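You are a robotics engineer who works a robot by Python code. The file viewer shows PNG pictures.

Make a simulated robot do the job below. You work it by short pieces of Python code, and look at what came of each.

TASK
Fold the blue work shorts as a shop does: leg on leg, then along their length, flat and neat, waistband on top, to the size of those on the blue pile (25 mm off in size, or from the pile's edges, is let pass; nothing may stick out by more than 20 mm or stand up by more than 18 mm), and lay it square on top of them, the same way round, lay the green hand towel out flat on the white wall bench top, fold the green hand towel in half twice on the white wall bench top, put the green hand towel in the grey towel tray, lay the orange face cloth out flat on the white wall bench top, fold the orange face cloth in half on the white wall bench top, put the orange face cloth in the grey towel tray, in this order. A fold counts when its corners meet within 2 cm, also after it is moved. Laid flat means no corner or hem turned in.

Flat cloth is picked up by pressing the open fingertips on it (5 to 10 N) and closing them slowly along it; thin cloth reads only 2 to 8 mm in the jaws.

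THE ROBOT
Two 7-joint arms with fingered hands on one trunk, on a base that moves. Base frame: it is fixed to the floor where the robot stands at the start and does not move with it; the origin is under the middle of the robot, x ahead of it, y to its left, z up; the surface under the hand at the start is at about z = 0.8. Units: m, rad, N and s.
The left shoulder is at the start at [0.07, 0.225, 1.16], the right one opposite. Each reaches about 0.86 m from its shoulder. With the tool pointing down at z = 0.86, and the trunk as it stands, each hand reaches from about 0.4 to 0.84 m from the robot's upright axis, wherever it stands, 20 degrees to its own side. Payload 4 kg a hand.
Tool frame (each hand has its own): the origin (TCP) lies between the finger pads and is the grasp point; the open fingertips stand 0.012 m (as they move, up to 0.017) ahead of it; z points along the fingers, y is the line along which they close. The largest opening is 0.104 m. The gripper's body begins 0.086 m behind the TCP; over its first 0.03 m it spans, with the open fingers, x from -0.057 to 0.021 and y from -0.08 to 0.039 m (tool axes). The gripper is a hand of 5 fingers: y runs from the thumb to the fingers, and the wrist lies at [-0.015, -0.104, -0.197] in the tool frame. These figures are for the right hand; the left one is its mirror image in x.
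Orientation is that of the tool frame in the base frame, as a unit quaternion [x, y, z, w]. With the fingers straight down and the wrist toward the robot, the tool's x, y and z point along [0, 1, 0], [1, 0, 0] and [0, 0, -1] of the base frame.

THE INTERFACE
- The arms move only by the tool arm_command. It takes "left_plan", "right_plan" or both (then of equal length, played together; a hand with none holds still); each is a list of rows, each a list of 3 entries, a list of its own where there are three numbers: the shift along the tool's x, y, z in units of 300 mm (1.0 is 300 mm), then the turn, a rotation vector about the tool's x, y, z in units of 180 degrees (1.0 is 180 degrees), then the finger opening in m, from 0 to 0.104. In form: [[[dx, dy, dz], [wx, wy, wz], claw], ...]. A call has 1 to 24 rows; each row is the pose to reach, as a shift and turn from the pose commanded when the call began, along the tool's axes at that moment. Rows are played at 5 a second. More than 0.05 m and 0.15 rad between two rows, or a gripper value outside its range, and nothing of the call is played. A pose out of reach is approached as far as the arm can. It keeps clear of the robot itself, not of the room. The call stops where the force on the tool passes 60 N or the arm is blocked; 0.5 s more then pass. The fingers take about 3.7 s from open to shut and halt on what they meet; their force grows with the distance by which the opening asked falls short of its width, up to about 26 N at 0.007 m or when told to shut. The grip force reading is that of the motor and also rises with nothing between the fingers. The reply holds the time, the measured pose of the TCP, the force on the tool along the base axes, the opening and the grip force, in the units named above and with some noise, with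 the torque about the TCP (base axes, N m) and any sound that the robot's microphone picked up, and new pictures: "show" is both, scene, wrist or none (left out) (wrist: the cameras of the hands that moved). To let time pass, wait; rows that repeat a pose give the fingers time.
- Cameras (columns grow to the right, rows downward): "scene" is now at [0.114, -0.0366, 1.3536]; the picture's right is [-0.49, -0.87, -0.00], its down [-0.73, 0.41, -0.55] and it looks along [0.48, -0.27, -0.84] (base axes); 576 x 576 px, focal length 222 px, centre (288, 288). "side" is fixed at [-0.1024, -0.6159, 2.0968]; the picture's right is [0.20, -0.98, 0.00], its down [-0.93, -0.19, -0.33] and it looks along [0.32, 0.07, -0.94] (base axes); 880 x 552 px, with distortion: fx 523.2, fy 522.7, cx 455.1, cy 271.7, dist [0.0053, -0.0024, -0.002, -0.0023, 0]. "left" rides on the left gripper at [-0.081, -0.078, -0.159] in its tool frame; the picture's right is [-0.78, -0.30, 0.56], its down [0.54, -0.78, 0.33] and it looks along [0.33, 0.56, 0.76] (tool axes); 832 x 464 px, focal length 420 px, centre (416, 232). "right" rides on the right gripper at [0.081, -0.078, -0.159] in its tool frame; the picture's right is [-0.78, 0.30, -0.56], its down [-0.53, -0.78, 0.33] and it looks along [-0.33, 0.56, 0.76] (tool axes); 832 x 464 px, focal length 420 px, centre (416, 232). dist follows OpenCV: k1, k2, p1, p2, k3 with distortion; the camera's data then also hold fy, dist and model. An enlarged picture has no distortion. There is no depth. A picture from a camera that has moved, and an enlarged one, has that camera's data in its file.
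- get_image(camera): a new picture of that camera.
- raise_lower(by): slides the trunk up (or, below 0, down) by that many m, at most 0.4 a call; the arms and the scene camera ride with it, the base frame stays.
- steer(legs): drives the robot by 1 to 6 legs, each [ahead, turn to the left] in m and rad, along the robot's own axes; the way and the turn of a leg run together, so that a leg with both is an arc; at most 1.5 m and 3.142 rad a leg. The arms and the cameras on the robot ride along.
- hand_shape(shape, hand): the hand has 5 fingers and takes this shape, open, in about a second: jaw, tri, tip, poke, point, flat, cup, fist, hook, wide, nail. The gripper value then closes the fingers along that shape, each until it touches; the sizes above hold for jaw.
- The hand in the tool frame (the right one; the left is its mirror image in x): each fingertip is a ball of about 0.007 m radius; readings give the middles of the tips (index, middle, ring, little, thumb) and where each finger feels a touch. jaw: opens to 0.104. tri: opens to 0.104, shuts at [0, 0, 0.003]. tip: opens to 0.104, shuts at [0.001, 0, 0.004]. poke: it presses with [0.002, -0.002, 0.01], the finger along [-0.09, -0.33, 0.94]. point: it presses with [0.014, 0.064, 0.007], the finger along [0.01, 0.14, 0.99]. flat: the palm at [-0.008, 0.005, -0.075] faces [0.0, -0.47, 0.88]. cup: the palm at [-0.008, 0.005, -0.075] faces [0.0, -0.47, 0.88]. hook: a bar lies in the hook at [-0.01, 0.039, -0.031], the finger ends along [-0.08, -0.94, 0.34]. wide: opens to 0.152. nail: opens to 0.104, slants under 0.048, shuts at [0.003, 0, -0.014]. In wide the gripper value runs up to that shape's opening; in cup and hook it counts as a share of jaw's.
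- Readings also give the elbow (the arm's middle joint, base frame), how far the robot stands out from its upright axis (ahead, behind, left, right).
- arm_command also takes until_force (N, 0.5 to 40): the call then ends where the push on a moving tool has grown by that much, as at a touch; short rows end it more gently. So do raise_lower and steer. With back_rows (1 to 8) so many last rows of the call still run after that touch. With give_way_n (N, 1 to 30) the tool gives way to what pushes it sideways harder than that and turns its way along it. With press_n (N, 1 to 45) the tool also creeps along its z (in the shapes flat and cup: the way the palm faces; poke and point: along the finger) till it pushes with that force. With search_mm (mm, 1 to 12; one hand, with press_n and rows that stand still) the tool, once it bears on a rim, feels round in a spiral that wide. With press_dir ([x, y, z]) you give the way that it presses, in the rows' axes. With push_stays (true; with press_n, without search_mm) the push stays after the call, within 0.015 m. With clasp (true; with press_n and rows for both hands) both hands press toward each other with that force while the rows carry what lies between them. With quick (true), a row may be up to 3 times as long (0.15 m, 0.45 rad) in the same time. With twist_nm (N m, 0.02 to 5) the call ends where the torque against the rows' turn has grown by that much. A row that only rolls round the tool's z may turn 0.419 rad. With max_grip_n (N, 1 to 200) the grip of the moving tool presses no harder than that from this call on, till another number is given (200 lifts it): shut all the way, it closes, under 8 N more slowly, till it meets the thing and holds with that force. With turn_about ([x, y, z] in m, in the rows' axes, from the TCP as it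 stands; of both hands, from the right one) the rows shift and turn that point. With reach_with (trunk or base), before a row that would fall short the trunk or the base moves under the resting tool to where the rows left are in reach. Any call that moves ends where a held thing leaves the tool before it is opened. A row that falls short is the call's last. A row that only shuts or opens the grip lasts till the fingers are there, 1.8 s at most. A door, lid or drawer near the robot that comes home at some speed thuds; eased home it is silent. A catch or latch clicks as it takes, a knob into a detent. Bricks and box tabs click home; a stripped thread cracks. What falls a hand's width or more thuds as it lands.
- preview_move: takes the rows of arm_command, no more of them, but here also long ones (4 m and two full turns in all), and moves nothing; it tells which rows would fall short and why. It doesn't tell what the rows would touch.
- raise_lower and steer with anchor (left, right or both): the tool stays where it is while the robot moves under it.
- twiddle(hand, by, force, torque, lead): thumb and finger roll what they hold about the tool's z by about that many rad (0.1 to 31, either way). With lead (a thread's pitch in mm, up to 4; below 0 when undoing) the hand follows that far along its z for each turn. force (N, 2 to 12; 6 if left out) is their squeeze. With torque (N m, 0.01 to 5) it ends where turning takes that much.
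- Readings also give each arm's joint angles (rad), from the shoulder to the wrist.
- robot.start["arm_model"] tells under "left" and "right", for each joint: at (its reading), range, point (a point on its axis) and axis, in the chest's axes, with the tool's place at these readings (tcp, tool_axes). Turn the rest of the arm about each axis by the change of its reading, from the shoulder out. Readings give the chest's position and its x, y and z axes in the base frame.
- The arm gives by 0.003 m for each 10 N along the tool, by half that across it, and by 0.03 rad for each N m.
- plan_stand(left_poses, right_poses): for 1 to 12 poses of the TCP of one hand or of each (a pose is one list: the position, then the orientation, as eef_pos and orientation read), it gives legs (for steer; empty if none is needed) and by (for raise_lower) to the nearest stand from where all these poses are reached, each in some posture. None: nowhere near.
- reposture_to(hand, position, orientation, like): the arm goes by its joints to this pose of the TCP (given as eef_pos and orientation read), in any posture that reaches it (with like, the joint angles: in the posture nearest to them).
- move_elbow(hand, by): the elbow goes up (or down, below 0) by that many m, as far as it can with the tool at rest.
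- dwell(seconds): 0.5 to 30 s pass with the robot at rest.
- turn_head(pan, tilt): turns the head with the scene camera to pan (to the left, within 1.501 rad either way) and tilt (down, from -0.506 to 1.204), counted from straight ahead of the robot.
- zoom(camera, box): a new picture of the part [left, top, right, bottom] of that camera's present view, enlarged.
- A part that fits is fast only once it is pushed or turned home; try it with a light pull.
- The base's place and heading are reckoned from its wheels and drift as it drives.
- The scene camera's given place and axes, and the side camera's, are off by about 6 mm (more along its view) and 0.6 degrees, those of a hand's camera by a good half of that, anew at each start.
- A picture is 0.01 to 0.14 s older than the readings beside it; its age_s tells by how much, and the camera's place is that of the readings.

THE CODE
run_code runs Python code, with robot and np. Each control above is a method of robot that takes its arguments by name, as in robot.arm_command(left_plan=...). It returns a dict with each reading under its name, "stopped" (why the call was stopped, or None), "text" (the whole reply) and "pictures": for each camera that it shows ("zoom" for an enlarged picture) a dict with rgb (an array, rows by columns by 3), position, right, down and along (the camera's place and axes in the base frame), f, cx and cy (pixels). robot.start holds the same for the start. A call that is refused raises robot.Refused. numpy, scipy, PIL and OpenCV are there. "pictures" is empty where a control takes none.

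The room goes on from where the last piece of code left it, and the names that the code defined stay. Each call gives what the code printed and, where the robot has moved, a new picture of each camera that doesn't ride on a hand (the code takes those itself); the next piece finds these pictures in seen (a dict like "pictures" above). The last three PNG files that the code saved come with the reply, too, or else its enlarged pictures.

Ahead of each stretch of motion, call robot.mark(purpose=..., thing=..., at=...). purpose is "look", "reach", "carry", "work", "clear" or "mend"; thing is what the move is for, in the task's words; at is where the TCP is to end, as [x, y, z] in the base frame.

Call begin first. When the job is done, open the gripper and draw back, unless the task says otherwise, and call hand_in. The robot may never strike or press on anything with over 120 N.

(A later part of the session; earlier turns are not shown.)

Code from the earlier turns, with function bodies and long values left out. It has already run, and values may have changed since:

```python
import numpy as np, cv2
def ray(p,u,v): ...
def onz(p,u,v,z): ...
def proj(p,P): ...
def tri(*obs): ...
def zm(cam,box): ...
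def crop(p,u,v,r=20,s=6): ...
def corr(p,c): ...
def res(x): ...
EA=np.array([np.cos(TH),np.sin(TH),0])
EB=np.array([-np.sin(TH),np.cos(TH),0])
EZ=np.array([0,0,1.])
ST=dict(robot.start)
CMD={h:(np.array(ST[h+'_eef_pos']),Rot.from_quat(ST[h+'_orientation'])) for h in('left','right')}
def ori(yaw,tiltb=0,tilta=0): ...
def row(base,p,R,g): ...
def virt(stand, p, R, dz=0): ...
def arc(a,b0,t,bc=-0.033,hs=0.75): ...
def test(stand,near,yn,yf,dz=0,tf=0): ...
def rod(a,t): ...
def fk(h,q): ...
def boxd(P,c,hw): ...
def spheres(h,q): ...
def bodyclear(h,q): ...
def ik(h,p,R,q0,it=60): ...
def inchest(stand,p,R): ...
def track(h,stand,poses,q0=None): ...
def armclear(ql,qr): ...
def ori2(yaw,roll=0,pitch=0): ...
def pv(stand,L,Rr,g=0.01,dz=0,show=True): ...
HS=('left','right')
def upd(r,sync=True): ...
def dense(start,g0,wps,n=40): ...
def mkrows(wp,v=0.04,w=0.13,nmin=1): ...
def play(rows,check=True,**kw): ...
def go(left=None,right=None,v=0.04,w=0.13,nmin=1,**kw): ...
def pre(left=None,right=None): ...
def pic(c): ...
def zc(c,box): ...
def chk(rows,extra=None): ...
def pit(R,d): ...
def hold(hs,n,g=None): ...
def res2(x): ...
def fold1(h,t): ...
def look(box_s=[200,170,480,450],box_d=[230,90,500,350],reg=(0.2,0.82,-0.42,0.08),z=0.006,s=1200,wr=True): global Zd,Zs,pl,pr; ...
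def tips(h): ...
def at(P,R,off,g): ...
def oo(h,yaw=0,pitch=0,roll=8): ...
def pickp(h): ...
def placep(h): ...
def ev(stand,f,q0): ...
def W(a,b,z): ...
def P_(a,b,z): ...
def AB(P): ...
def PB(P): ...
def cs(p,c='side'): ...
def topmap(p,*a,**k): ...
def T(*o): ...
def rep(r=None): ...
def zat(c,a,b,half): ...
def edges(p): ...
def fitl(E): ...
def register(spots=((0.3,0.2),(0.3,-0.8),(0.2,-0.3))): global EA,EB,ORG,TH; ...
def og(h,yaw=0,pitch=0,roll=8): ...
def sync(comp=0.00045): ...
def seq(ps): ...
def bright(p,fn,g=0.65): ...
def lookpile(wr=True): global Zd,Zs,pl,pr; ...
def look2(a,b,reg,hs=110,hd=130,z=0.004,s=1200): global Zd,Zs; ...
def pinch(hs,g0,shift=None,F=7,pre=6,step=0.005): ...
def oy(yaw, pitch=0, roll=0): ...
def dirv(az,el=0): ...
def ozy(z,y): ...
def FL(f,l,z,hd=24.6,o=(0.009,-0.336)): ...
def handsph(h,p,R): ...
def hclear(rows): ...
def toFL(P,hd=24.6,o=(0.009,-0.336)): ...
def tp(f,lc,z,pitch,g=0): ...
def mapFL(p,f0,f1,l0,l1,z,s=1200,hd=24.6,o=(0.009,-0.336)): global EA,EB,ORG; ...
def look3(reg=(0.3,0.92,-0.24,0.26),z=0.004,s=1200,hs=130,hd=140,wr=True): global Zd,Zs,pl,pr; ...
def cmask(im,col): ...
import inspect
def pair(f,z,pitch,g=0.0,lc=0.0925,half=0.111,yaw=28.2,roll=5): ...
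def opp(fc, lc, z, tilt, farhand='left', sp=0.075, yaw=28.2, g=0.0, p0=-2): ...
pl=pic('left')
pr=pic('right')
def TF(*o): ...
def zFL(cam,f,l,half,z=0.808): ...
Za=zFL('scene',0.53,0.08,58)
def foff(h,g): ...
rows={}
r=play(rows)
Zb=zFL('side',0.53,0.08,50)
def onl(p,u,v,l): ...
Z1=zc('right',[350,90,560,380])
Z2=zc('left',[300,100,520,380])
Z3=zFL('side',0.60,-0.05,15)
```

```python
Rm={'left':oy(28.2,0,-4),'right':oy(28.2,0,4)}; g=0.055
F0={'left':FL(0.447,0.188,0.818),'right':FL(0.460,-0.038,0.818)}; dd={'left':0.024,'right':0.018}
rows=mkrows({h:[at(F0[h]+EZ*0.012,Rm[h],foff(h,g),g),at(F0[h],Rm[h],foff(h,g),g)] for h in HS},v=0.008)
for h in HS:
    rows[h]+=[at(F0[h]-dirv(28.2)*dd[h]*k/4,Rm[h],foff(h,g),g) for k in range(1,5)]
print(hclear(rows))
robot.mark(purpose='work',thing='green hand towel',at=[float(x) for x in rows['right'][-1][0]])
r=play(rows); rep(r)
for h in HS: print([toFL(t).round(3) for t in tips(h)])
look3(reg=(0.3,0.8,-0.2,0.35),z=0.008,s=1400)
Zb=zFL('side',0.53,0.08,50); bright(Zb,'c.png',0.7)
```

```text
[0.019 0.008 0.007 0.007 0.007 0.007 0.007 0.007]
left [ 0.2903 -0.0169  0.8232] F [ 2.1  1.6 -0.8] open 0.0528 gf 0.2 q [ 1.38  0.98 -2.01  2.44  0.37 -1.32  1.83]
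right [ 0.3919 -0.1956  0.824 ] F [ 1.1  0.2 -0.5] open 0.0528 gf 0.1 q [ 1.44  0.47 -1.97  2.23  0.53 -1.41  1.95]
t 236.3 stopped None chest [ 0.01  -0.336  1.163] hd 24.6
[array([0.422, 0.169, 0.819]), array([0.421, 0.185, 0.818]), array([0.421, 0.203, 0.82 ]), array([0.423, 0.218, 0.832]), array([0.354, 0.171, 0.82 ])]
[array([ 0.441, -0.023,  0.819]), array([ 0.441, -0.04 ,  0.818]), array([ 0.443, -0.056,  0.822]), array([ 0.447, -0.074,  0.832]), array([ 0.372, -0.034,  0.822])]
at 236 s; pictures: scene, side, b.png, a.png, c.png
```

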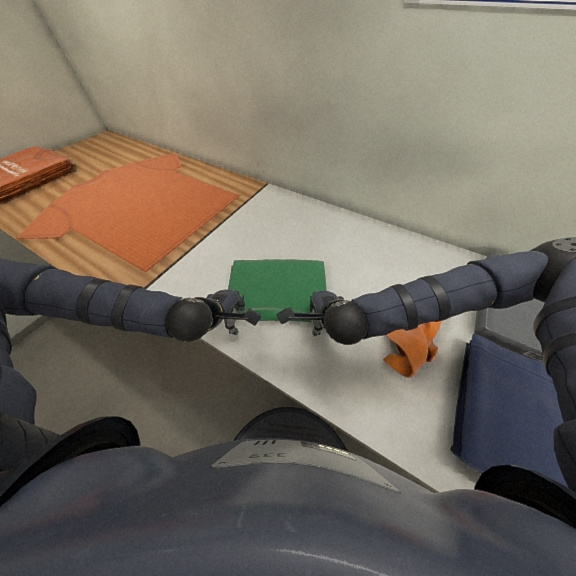

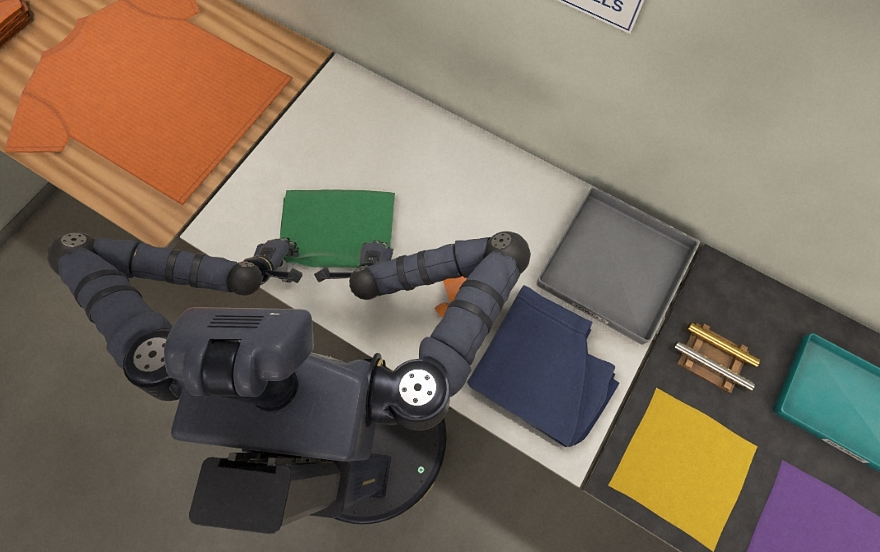

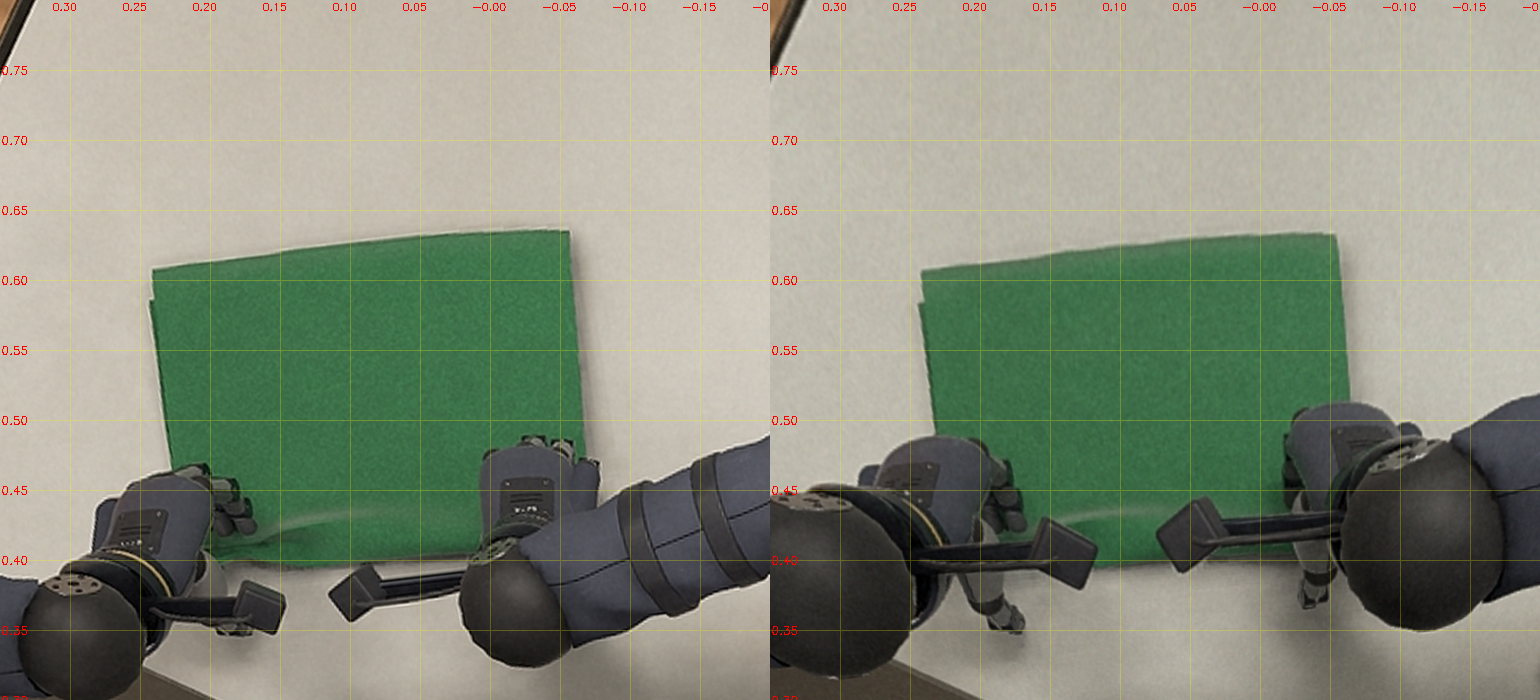

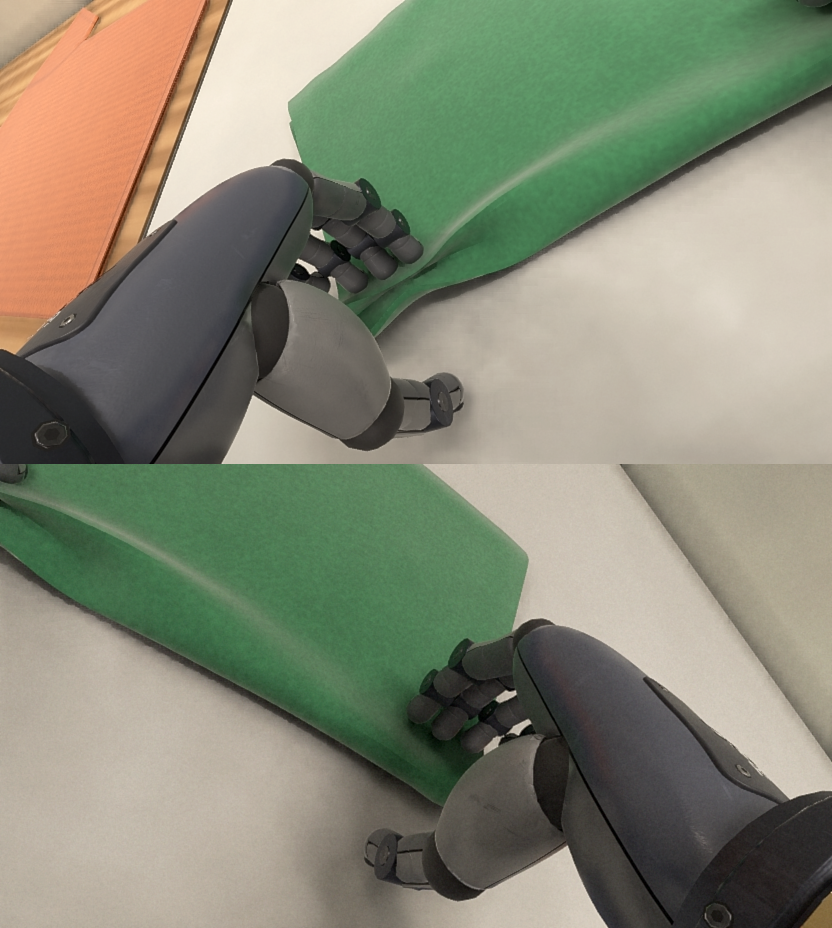

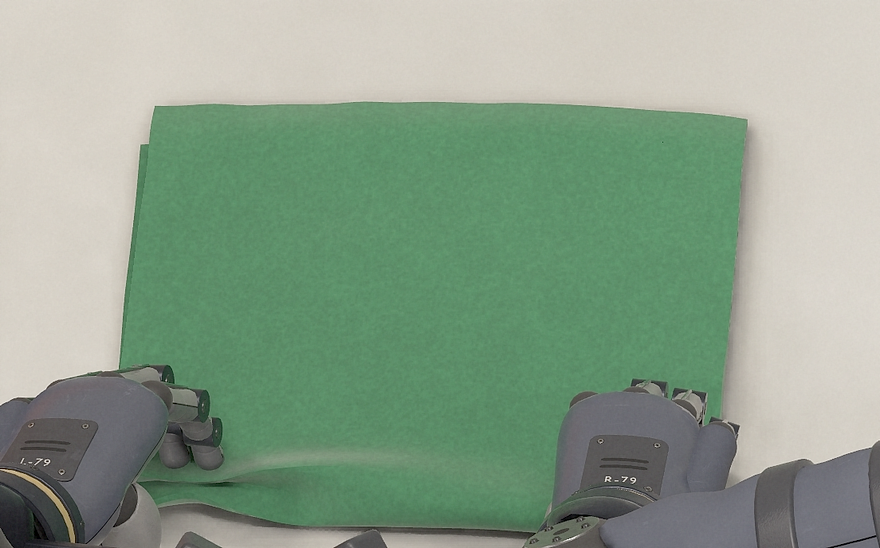

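```python
def spinerows(h,P,yaw,roll,g0,dh=0.008,step=0.005,pmax=20,move=0.0):
    out=[]; n=int(np.ceil(g0/step))
    for k in range(1,n+2):
        g=max(0,g0-step*k); ge=max(g+0.004,0.008)
        pt=min(pmax,np.degrees(np.arcsin(min(0.9,dh/(0.015+ge)))))
        R=oy(yaw,pt,roll); p,_,_=at(P-dirv(yaw)*move*min(1,k/n),R,foff(h,ge),g); out.append((p,R,g))
    return out
sg={'left':-1,'right':1}
Pf={h:CMD[h][0]+CMD[h][1].apply(foff(h,0.055)) for h in HS}
rows=mkrows({h:[at(Pf[h]-EZ*0.002,oy(29,6.6,7*sg[h]),foff(h,0.055),0.055)] for h in HS},w=0.06)
ex={h:spinerows(h,Pf[h]-EZ*0.004,29,7*sg[h],0.055) for h in HS}
print(hclear(rows),hclear(ex),chk(rows,ex))
robot.mark(purpose='mend',thing='green hand towel',at=[float(x) for x in ex['right'][-1][0]])
r=play(rows)
r=play(hold(HS,6),press_n=7); rep(r)
for h in HS: print([toFL(t).round(3) for t in tips(h)], ST.get(h+'_touch'))
print([k for k in ST if 'left' in k])
```

```text
[0.013 0.02  0.026] [0.026 0.026 0.026 0.026 0.026 0.026 0.026 0.026 0.026 0.026 0.026 0.026] every row is in reach
left [ 0.2904 -0.0175  0.8157] F [0.1 2.1 8.7] open 0.0555 gf 0.0 q [ 1.31  1.   -2.06  2.45  0.12 -1.32  1.93]
right [ 0.3912 -0.1954  0.8155] F [-0.1 -1.3  5.3] open 0.0543 gf 0.1 q [ 1.39  0.48 -2.04  2.26  0.31 -1.43  2.04]
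t 238.9 stopped None chest [ 0.009 -0.336  1.163] hd 24.6
[array([0.424, 0.169, 0.817]), array([0.423, 0.186, 0.814]), array([0.421, 0.203, 0.815]), array([0.422, 0.218, 0.827]), array([0.354, 0.17 , 0.809])] [None, None, None, None, [0.0059, -0.0378, 0.0117]]
[array([ 0.44 , -0.022,  0.815]), array([ 0.443, -0.038,  0.814]), array([ 0.444, -0.056,  0.815]), array([ 0.446, -0.073,  0.826]), array([ 0.372, -0.034,  0.809])] [None, None, None, None, [-0.0062, -0.0377, 0.0112]]
['left_eef_pos', 'left_orientation', 'left_force', 'left_torque', 'left_opening', 'left_gripper_force', 'left_shape', 'left_fingertips', 'left_joint angles', 'left_elbow', 'trunk travel left (down, up)', "left joints allow a turn about the tool's z of", 'left_mean force', 'left_still pressing with', 'left hand out of reach, approached as far as the arm can', 'left_touch']
at 239 s; pictures: scene, side
```

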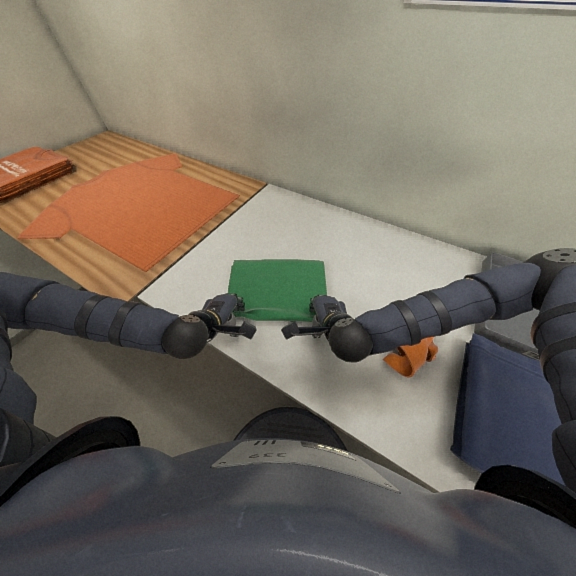

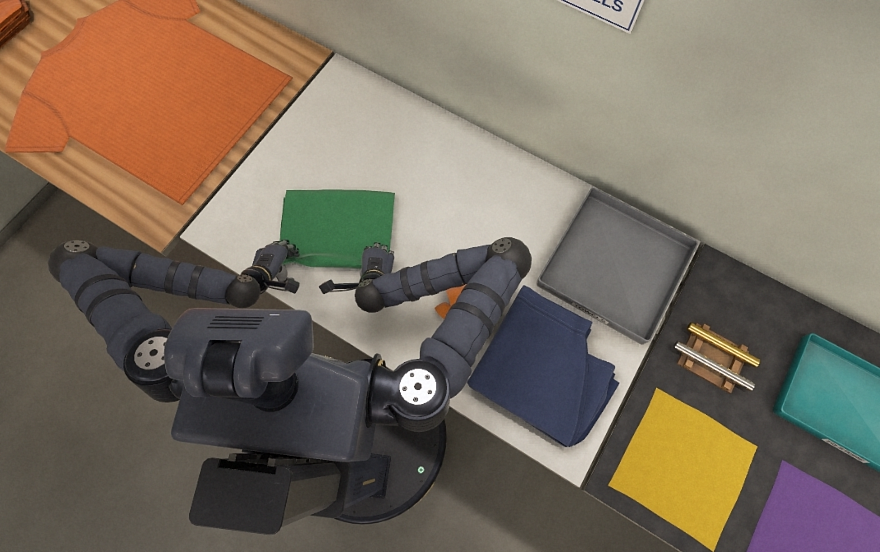

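```python
Pf={h:CMD[h][0]+CMD[h][1].apply(foff(h,0.057)) for h in HS}
ex={h:spinerows(h,Pf[h],29,7*sg[h],0.055,dh=0.0065,pmax=15) for h in HS}
r=play(ex,press_n=7); rep(r)
for h in HS: print([toFL(t).round(3) for t in tips(h)], r.get(h+'_touch'))
look3(reg=(0.3,0.8,-0.2,0.35),z=0.008,s=1400)
Zb=zFL('side',0.50,0.08,50); bright(Zb,'c.png',0.7)
```

```text
left [ 0.312  -0.0064  0.8141] F [-1.9  0.5  7.7] open 0.0118 gf 25.9 q [ 1.23  0.98 -2.06  2.4  -0.12 -1.36  1.98]
right [ 0.4118 -0.1832  0.8149] F [-1.4  0.2  7. ] open 0.0125 gf 25.8 q [ 1.34  0.48 -2.08  2.23  0.09 -1.47  2.06]
t 242.0 stopped None chest [ 0.008 -0.336  1.163] hd 24.6
[array([0.43 , 0.169, 0.815]), array([0.427, 0.185, 0.814]), array([0.422, 0.201, 0.814]), array([0.419, 0.219, 0.824]), array([0.411, 0.171, 0.815])] None
[array([ 0.445, -0.021,  0.816]), array([ 0.446, -0.038,  0.814]), array([ 0.444, -0.055,  0.814]), array([ 0.443, -0.071,  0.824]), array([ 0.428, -0.027,  0.816])] None
at 242 s; pictures: scene, side, b.png, a.png, c.png
```

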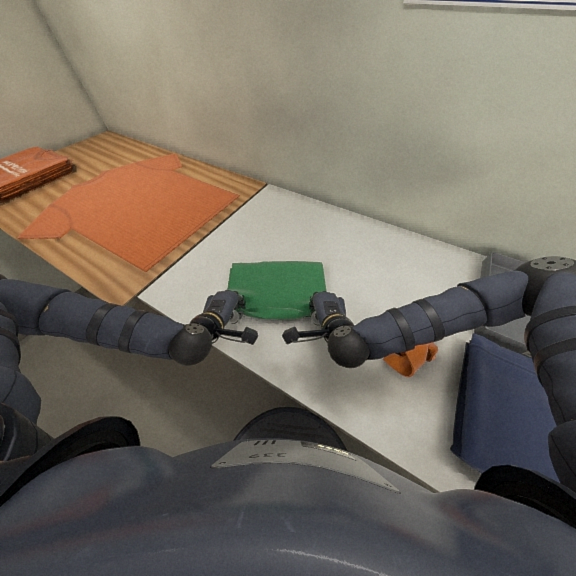

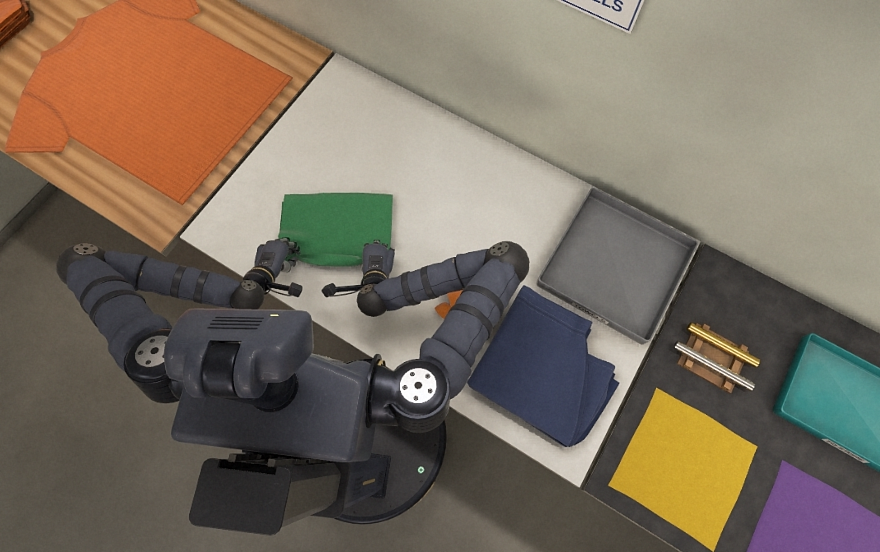

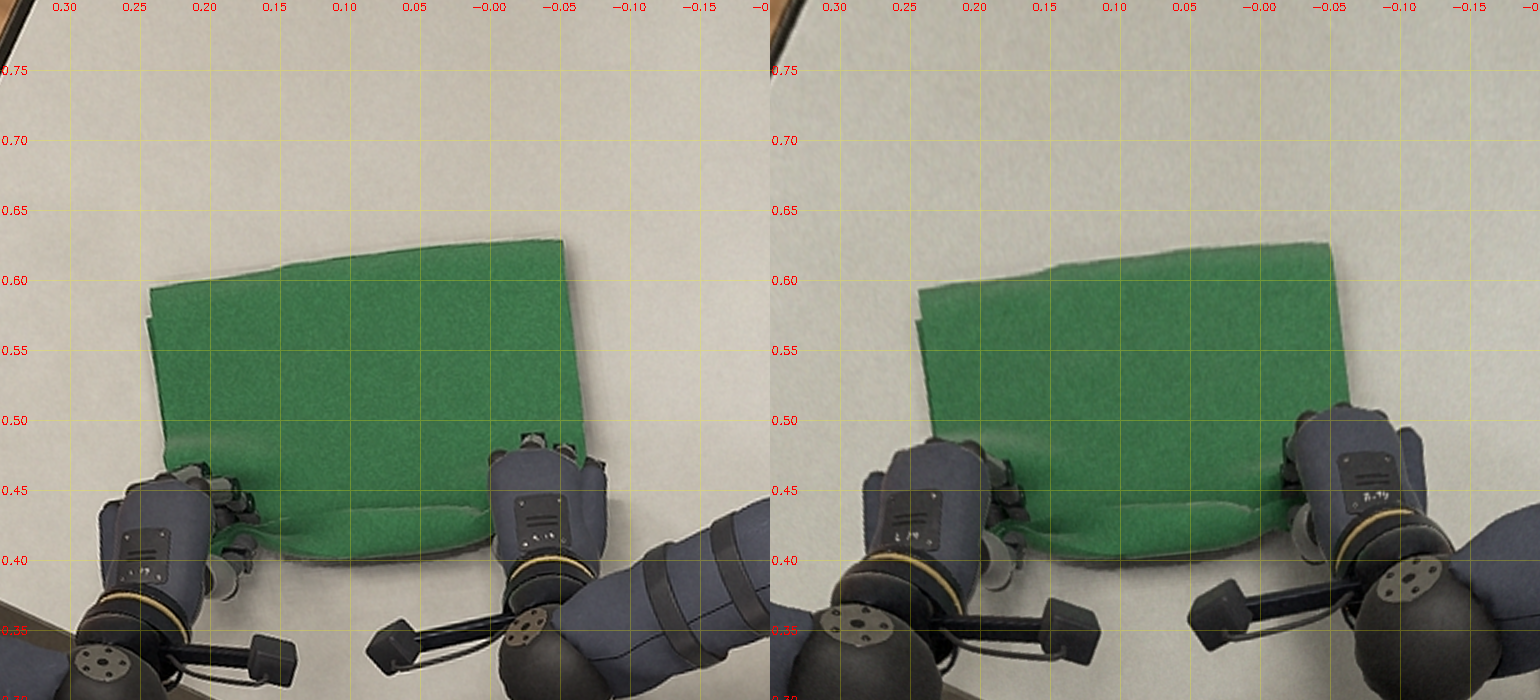

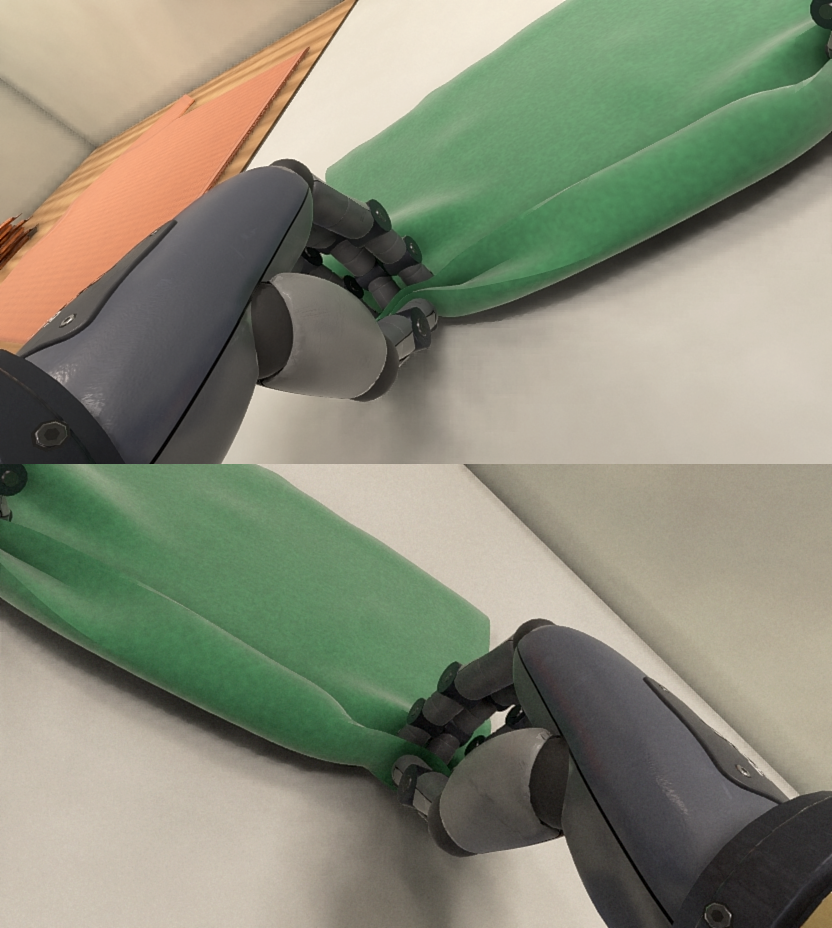

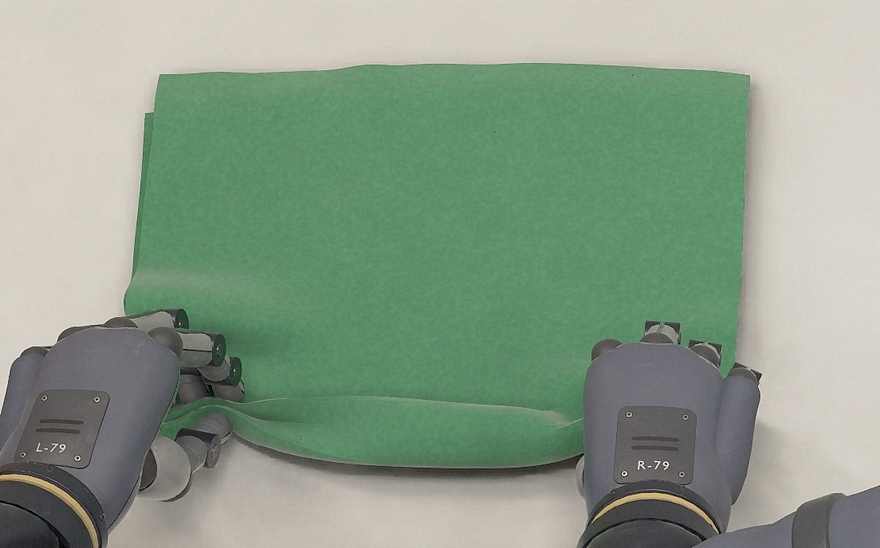

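```python
sync(); print({h:toFL(CMD[h][0]).round(4) for h in HS})
d=CMD['left'][0]-CMD['right'][0]; half=np.linalg.norm(d[:2])/2; print(half,np.degrees(np.arctan2(d@EB,d@EA))-90)
kw=dict(half=half+0.001,yaw=29,roll=7,lc=0.073)
A=seq([pair(0.435,0.84,14,**kw),pair(0.455,0.94,6,**kw),pair(0.45,1.035,0,**kw)])
print(chk(A),hclear(A))
robot.mark(purpose='mend',thing='green hand towel',at=[float(x) for x in A['right'][-1][0]])
r=go(A['left'],A['right'],v=0.025); rep(r)
Zs=zc('scene',[190,220,370,400]); Zd=zat('side',0.40,-0.08,110)
pl=pic('left'); pr=pic('right')
bright({'rgb':np.vstack([pl['rgb'],pr['rgb']])},'a.png',0.9)
bright(Zs,'b.png',0.8); bright(Zd,'c.png',0.8)
```

```text
{'left': array([0.4127, 0.1736, 0.8106]), 'right': array([ 0.4299, -0.0288,  0.8118])}
0.1015335043224649 29.46206585687166
every row is in reach [0.025 0.025 0.025]
left [0.3391 0.0089 1.0352] F [ 1.3  0.3 -0.6] open 0.0103 gf 26.2 q [ 1.88  1.06 -1.64  2.38  1.2  -1.39  1.49]
right [ 0.4388 -0.171   1.0352] F [ 0.2  0.1 -0.1] open 0.0072 gf 25.7 q [ 1.85  0.57 -1.62  2.18  1.18 -1.4   1.64]
t 244.6 stopped None chest [ 0.01  -0.335  1.162] hd 24.6
at 245 s; pictures: scene, side, a.png, b.png, c.png
```

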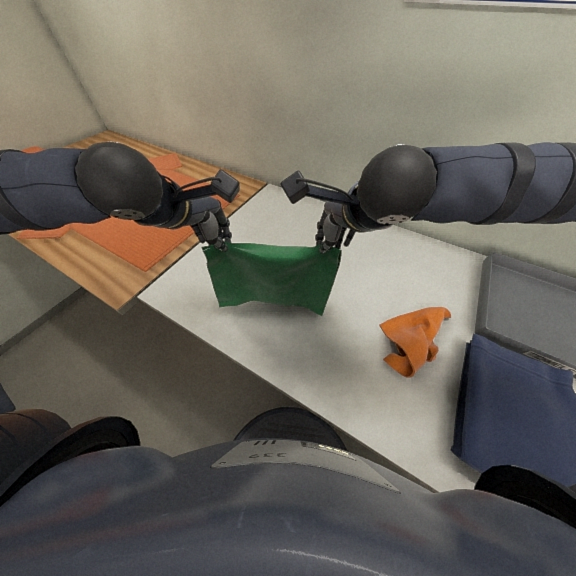

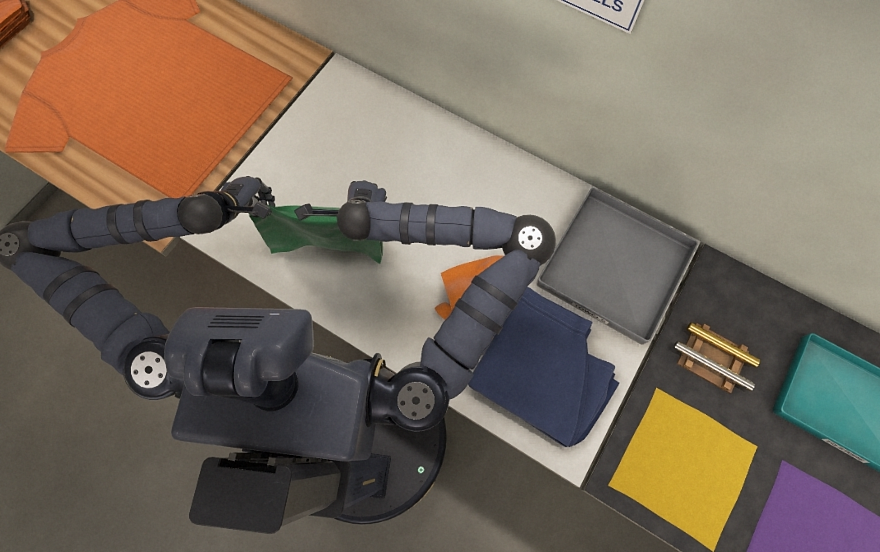

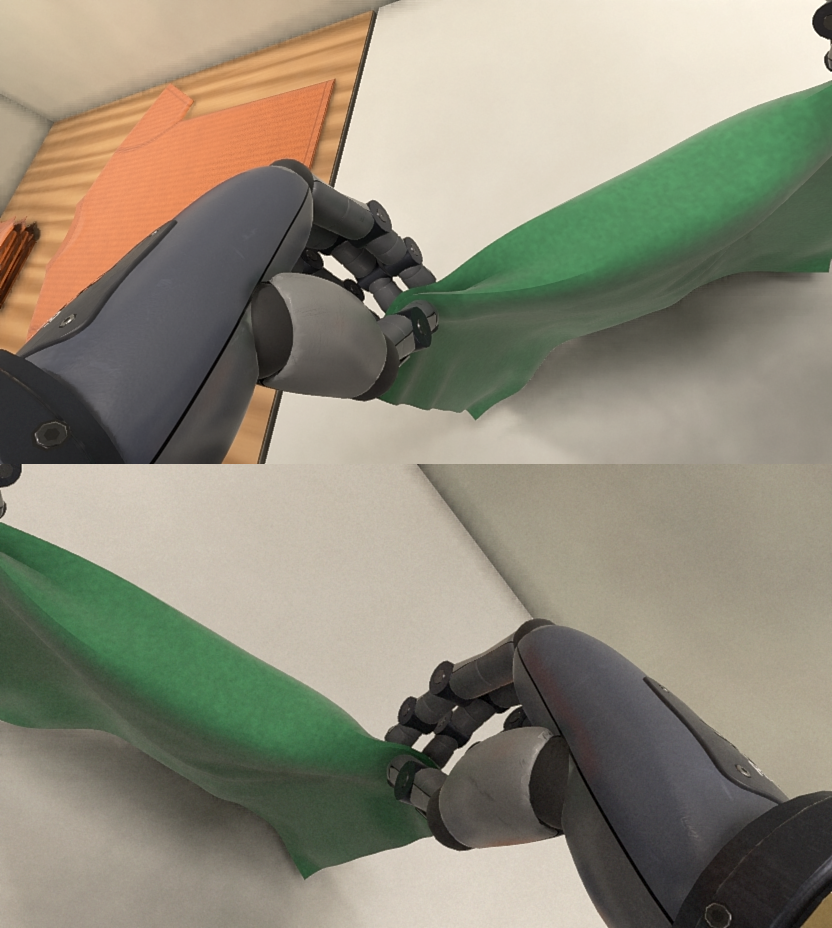

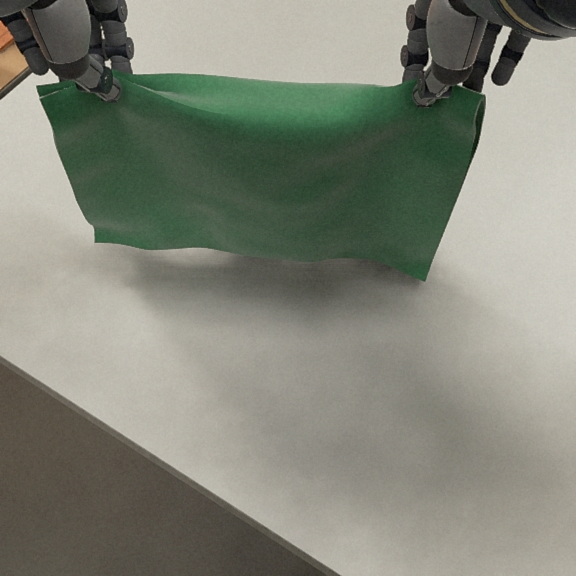

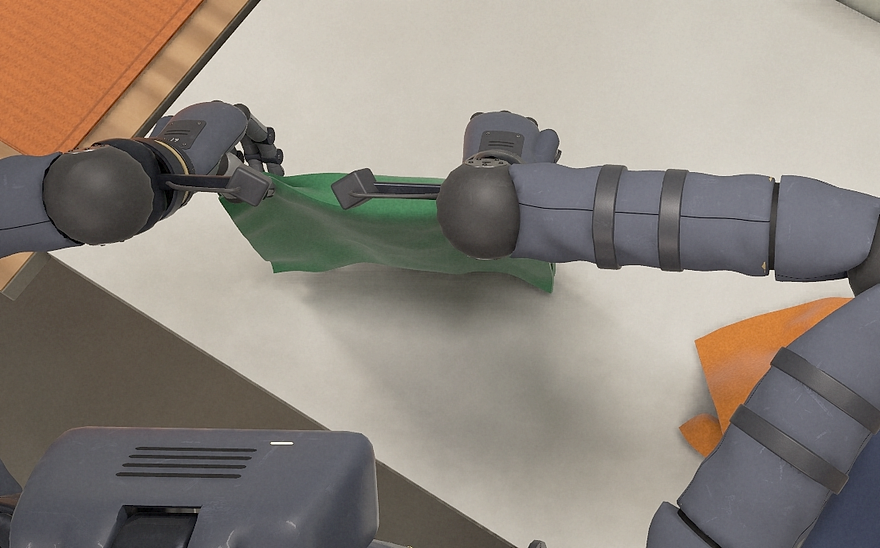

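```python
TF((Zs,95,242),(Zd,274,272),(pl,476,419))
TF((Zs,426,281),(Zd,552,294),(pr,305,415))
kw=dict(half=half+0.001,yaw=27.5,roll=7,lc=0.07)
A=seq([pair(0.435,1.03,0,**kw),pair(0.455,1.005,-3,**kw),pair(0.505,0.975,-8,**kw),pair(0.575,0.905,-16,**kw),pair(0.63,0.845,-24,**kw),pair(0.655,0.825,-27,**kw)])
print(chk(A),hclear(A))
```

```text
[0.4134 0.2121 0.8893] [0.0018 0.0015 0.0003]
[ 0.4367 -0.0532  0.8314] [0.0022 0.0086 0.0094]
every row is in reach [0.025 0.025 0.025 0.025 0.025 0.025]
at 248 s; pictures: scene, side
```

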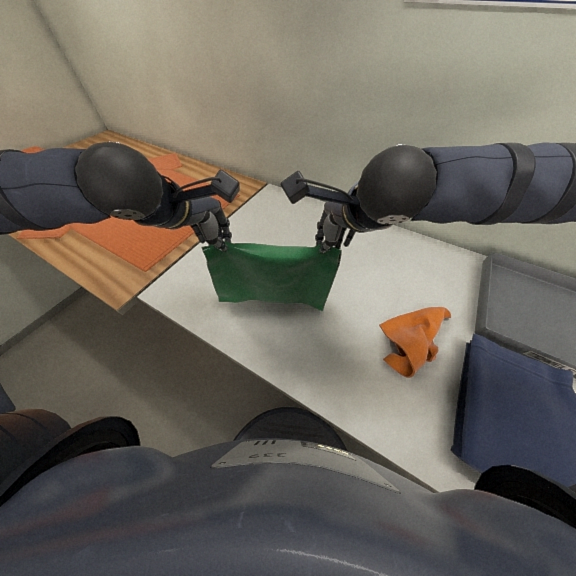

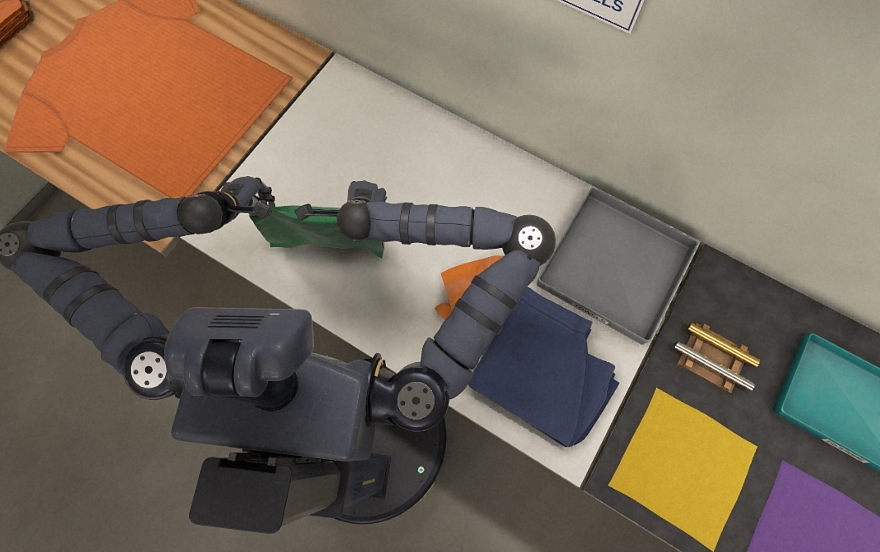

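```python
Zs=zc('scene',[195,225,355,385]); Zd=zat('side',0.40,-0.08,70)
pl=pic('left'); pr=pic('right')
bright({'rgb':np.vstack([pl['rgb'],pr['rgb']])},'a.png',0.7)
Z1=zc('scene',[195,235,265,305]); Z2=zc('scene',[280,240,350,310])
bright({'rgb':np.hstack([Zs['rgb'],Z1['rgb'],Z2['rgb']])},'b.png',0.65); bright(Zd,'c.png',0.65)
```

```text
at 249 s; pictures: a.png, b.png, c.png
```

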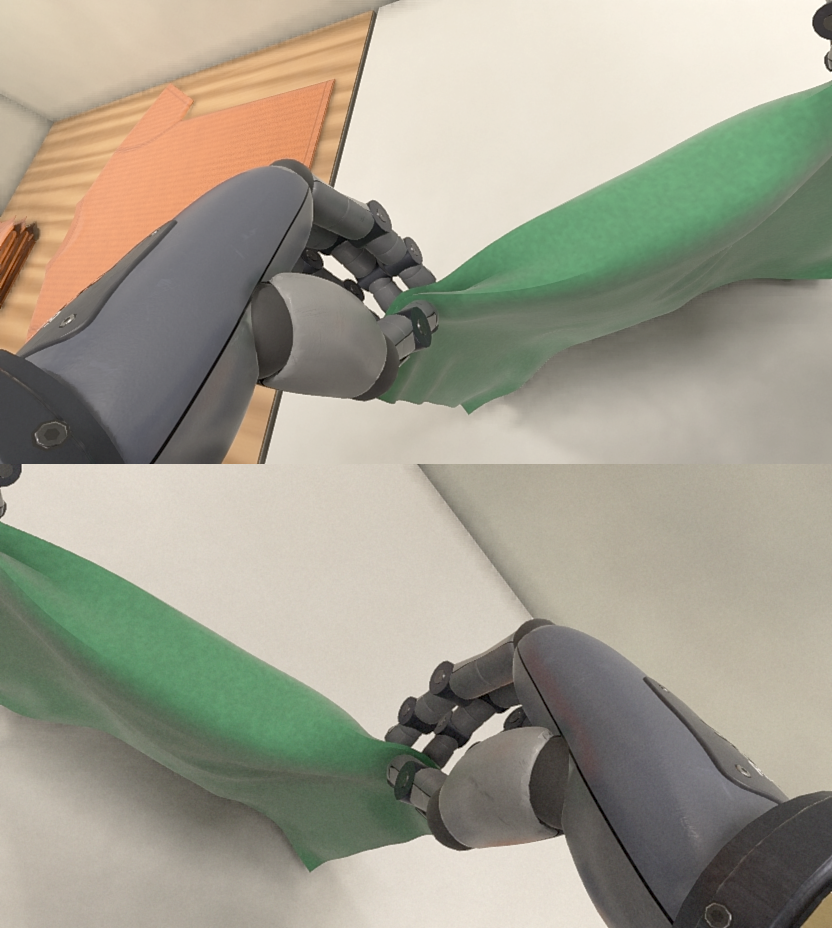

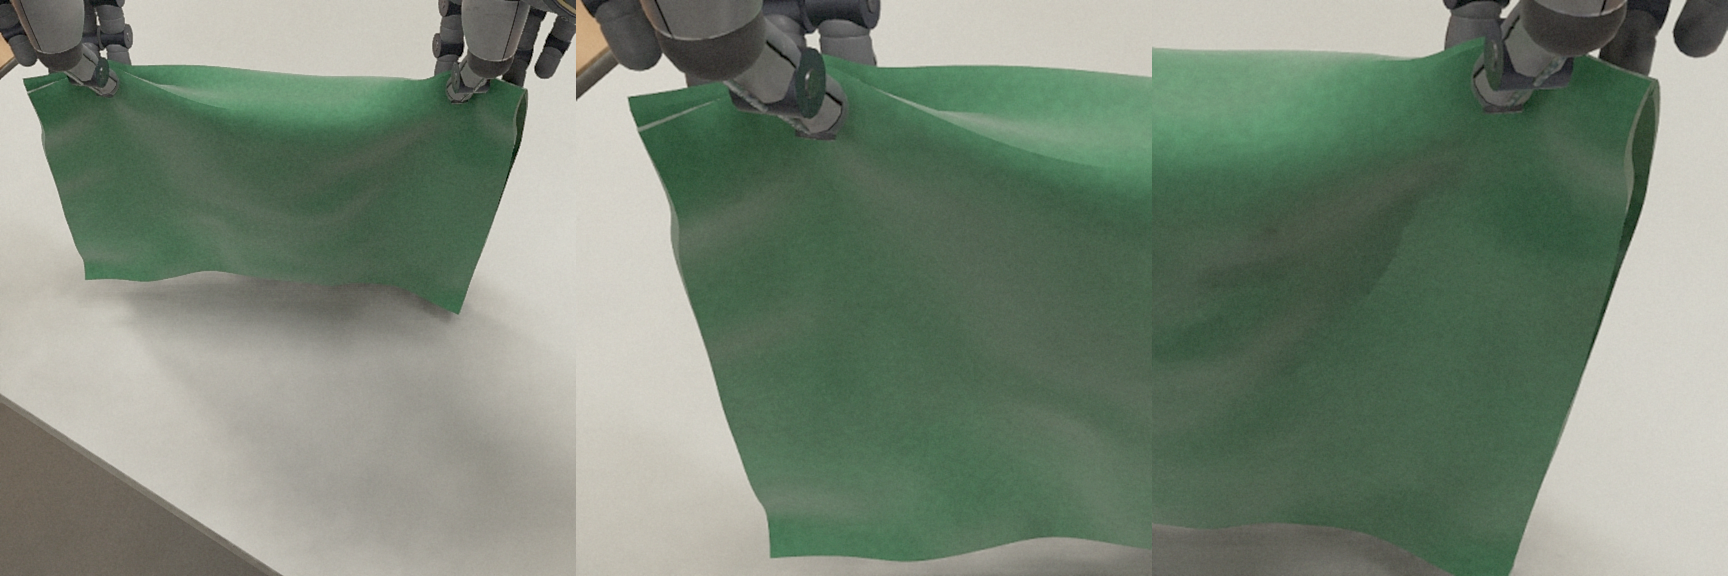

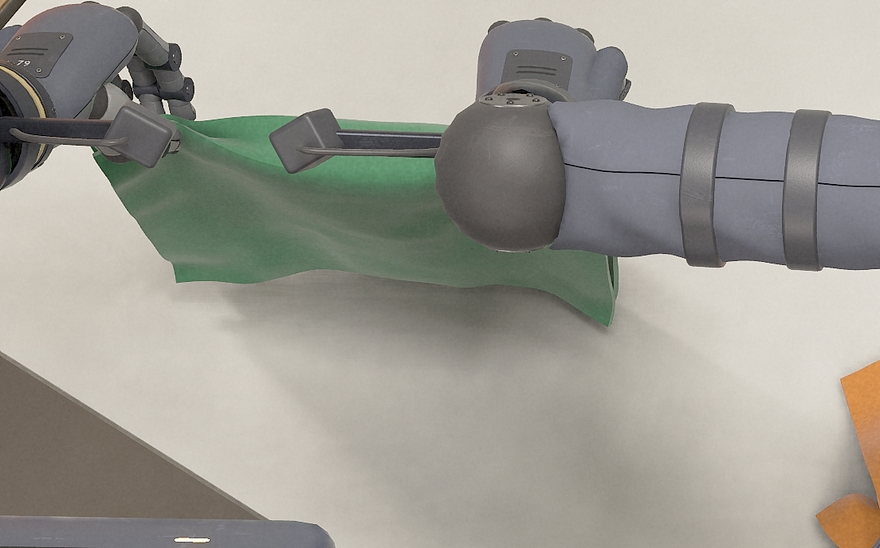

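```python
TF((Zs,85,280),(Zd,176,283),(pl,469,415)); TF((Zs,459,314),(Zd,609,327),(pr,309,407))
kw=dict(half=half+0.001,yaw=27.5,roll=7,lc=0.07)
A=seq([pair(0.46,1.005,-3,**kw),pair(0.515,0.975,-8,**kw),pair(0.585,0.905,-16,**kw),pair(0.64,0.847,-24,**kw),pair(0.662,0.828,-27,**kw)])
robot.mark(purpose='mend',thing='green hand towel',at=[float(x) for x in A['right'][-1][0]])
r=go(A['left'],A['right'],v=0.018); rep(r)
look3(reg=(0.3,0.8,-0.2,0.35),z=0.008,s=1400)
Zb=zFL('scene',0.55,0.08,56); bright(Zb,'c.png',0.7)
```

```text
[0.426  0.2359 0.8303] [0.0003 0.0006 0.0003]
[ 0.4374 -0.0525  0.8087] [0.0008 0.0016 0.0012]
left [0.5348 0.0955 0.8261] F [ 1.2  1.1 -0.6] open 0.0099 gf 26.0 q [ 1.43  0.42 -1.69  0.9   1.58 -1.15  0.61]
right [ 0.6299 -0.0871  0.826 ] F [-1.7 -0.1  0.3] open 0.0046 gf 26.6 q [ 1.4   0.03 -1.63  0.56  1.53 -1.19  0.56]
t 252.5 stopped None chest [ 0.01  -0.335  1.162] hd 24.6
at 253 s; pictures: scene, side, b.png, a.png, c.png
```

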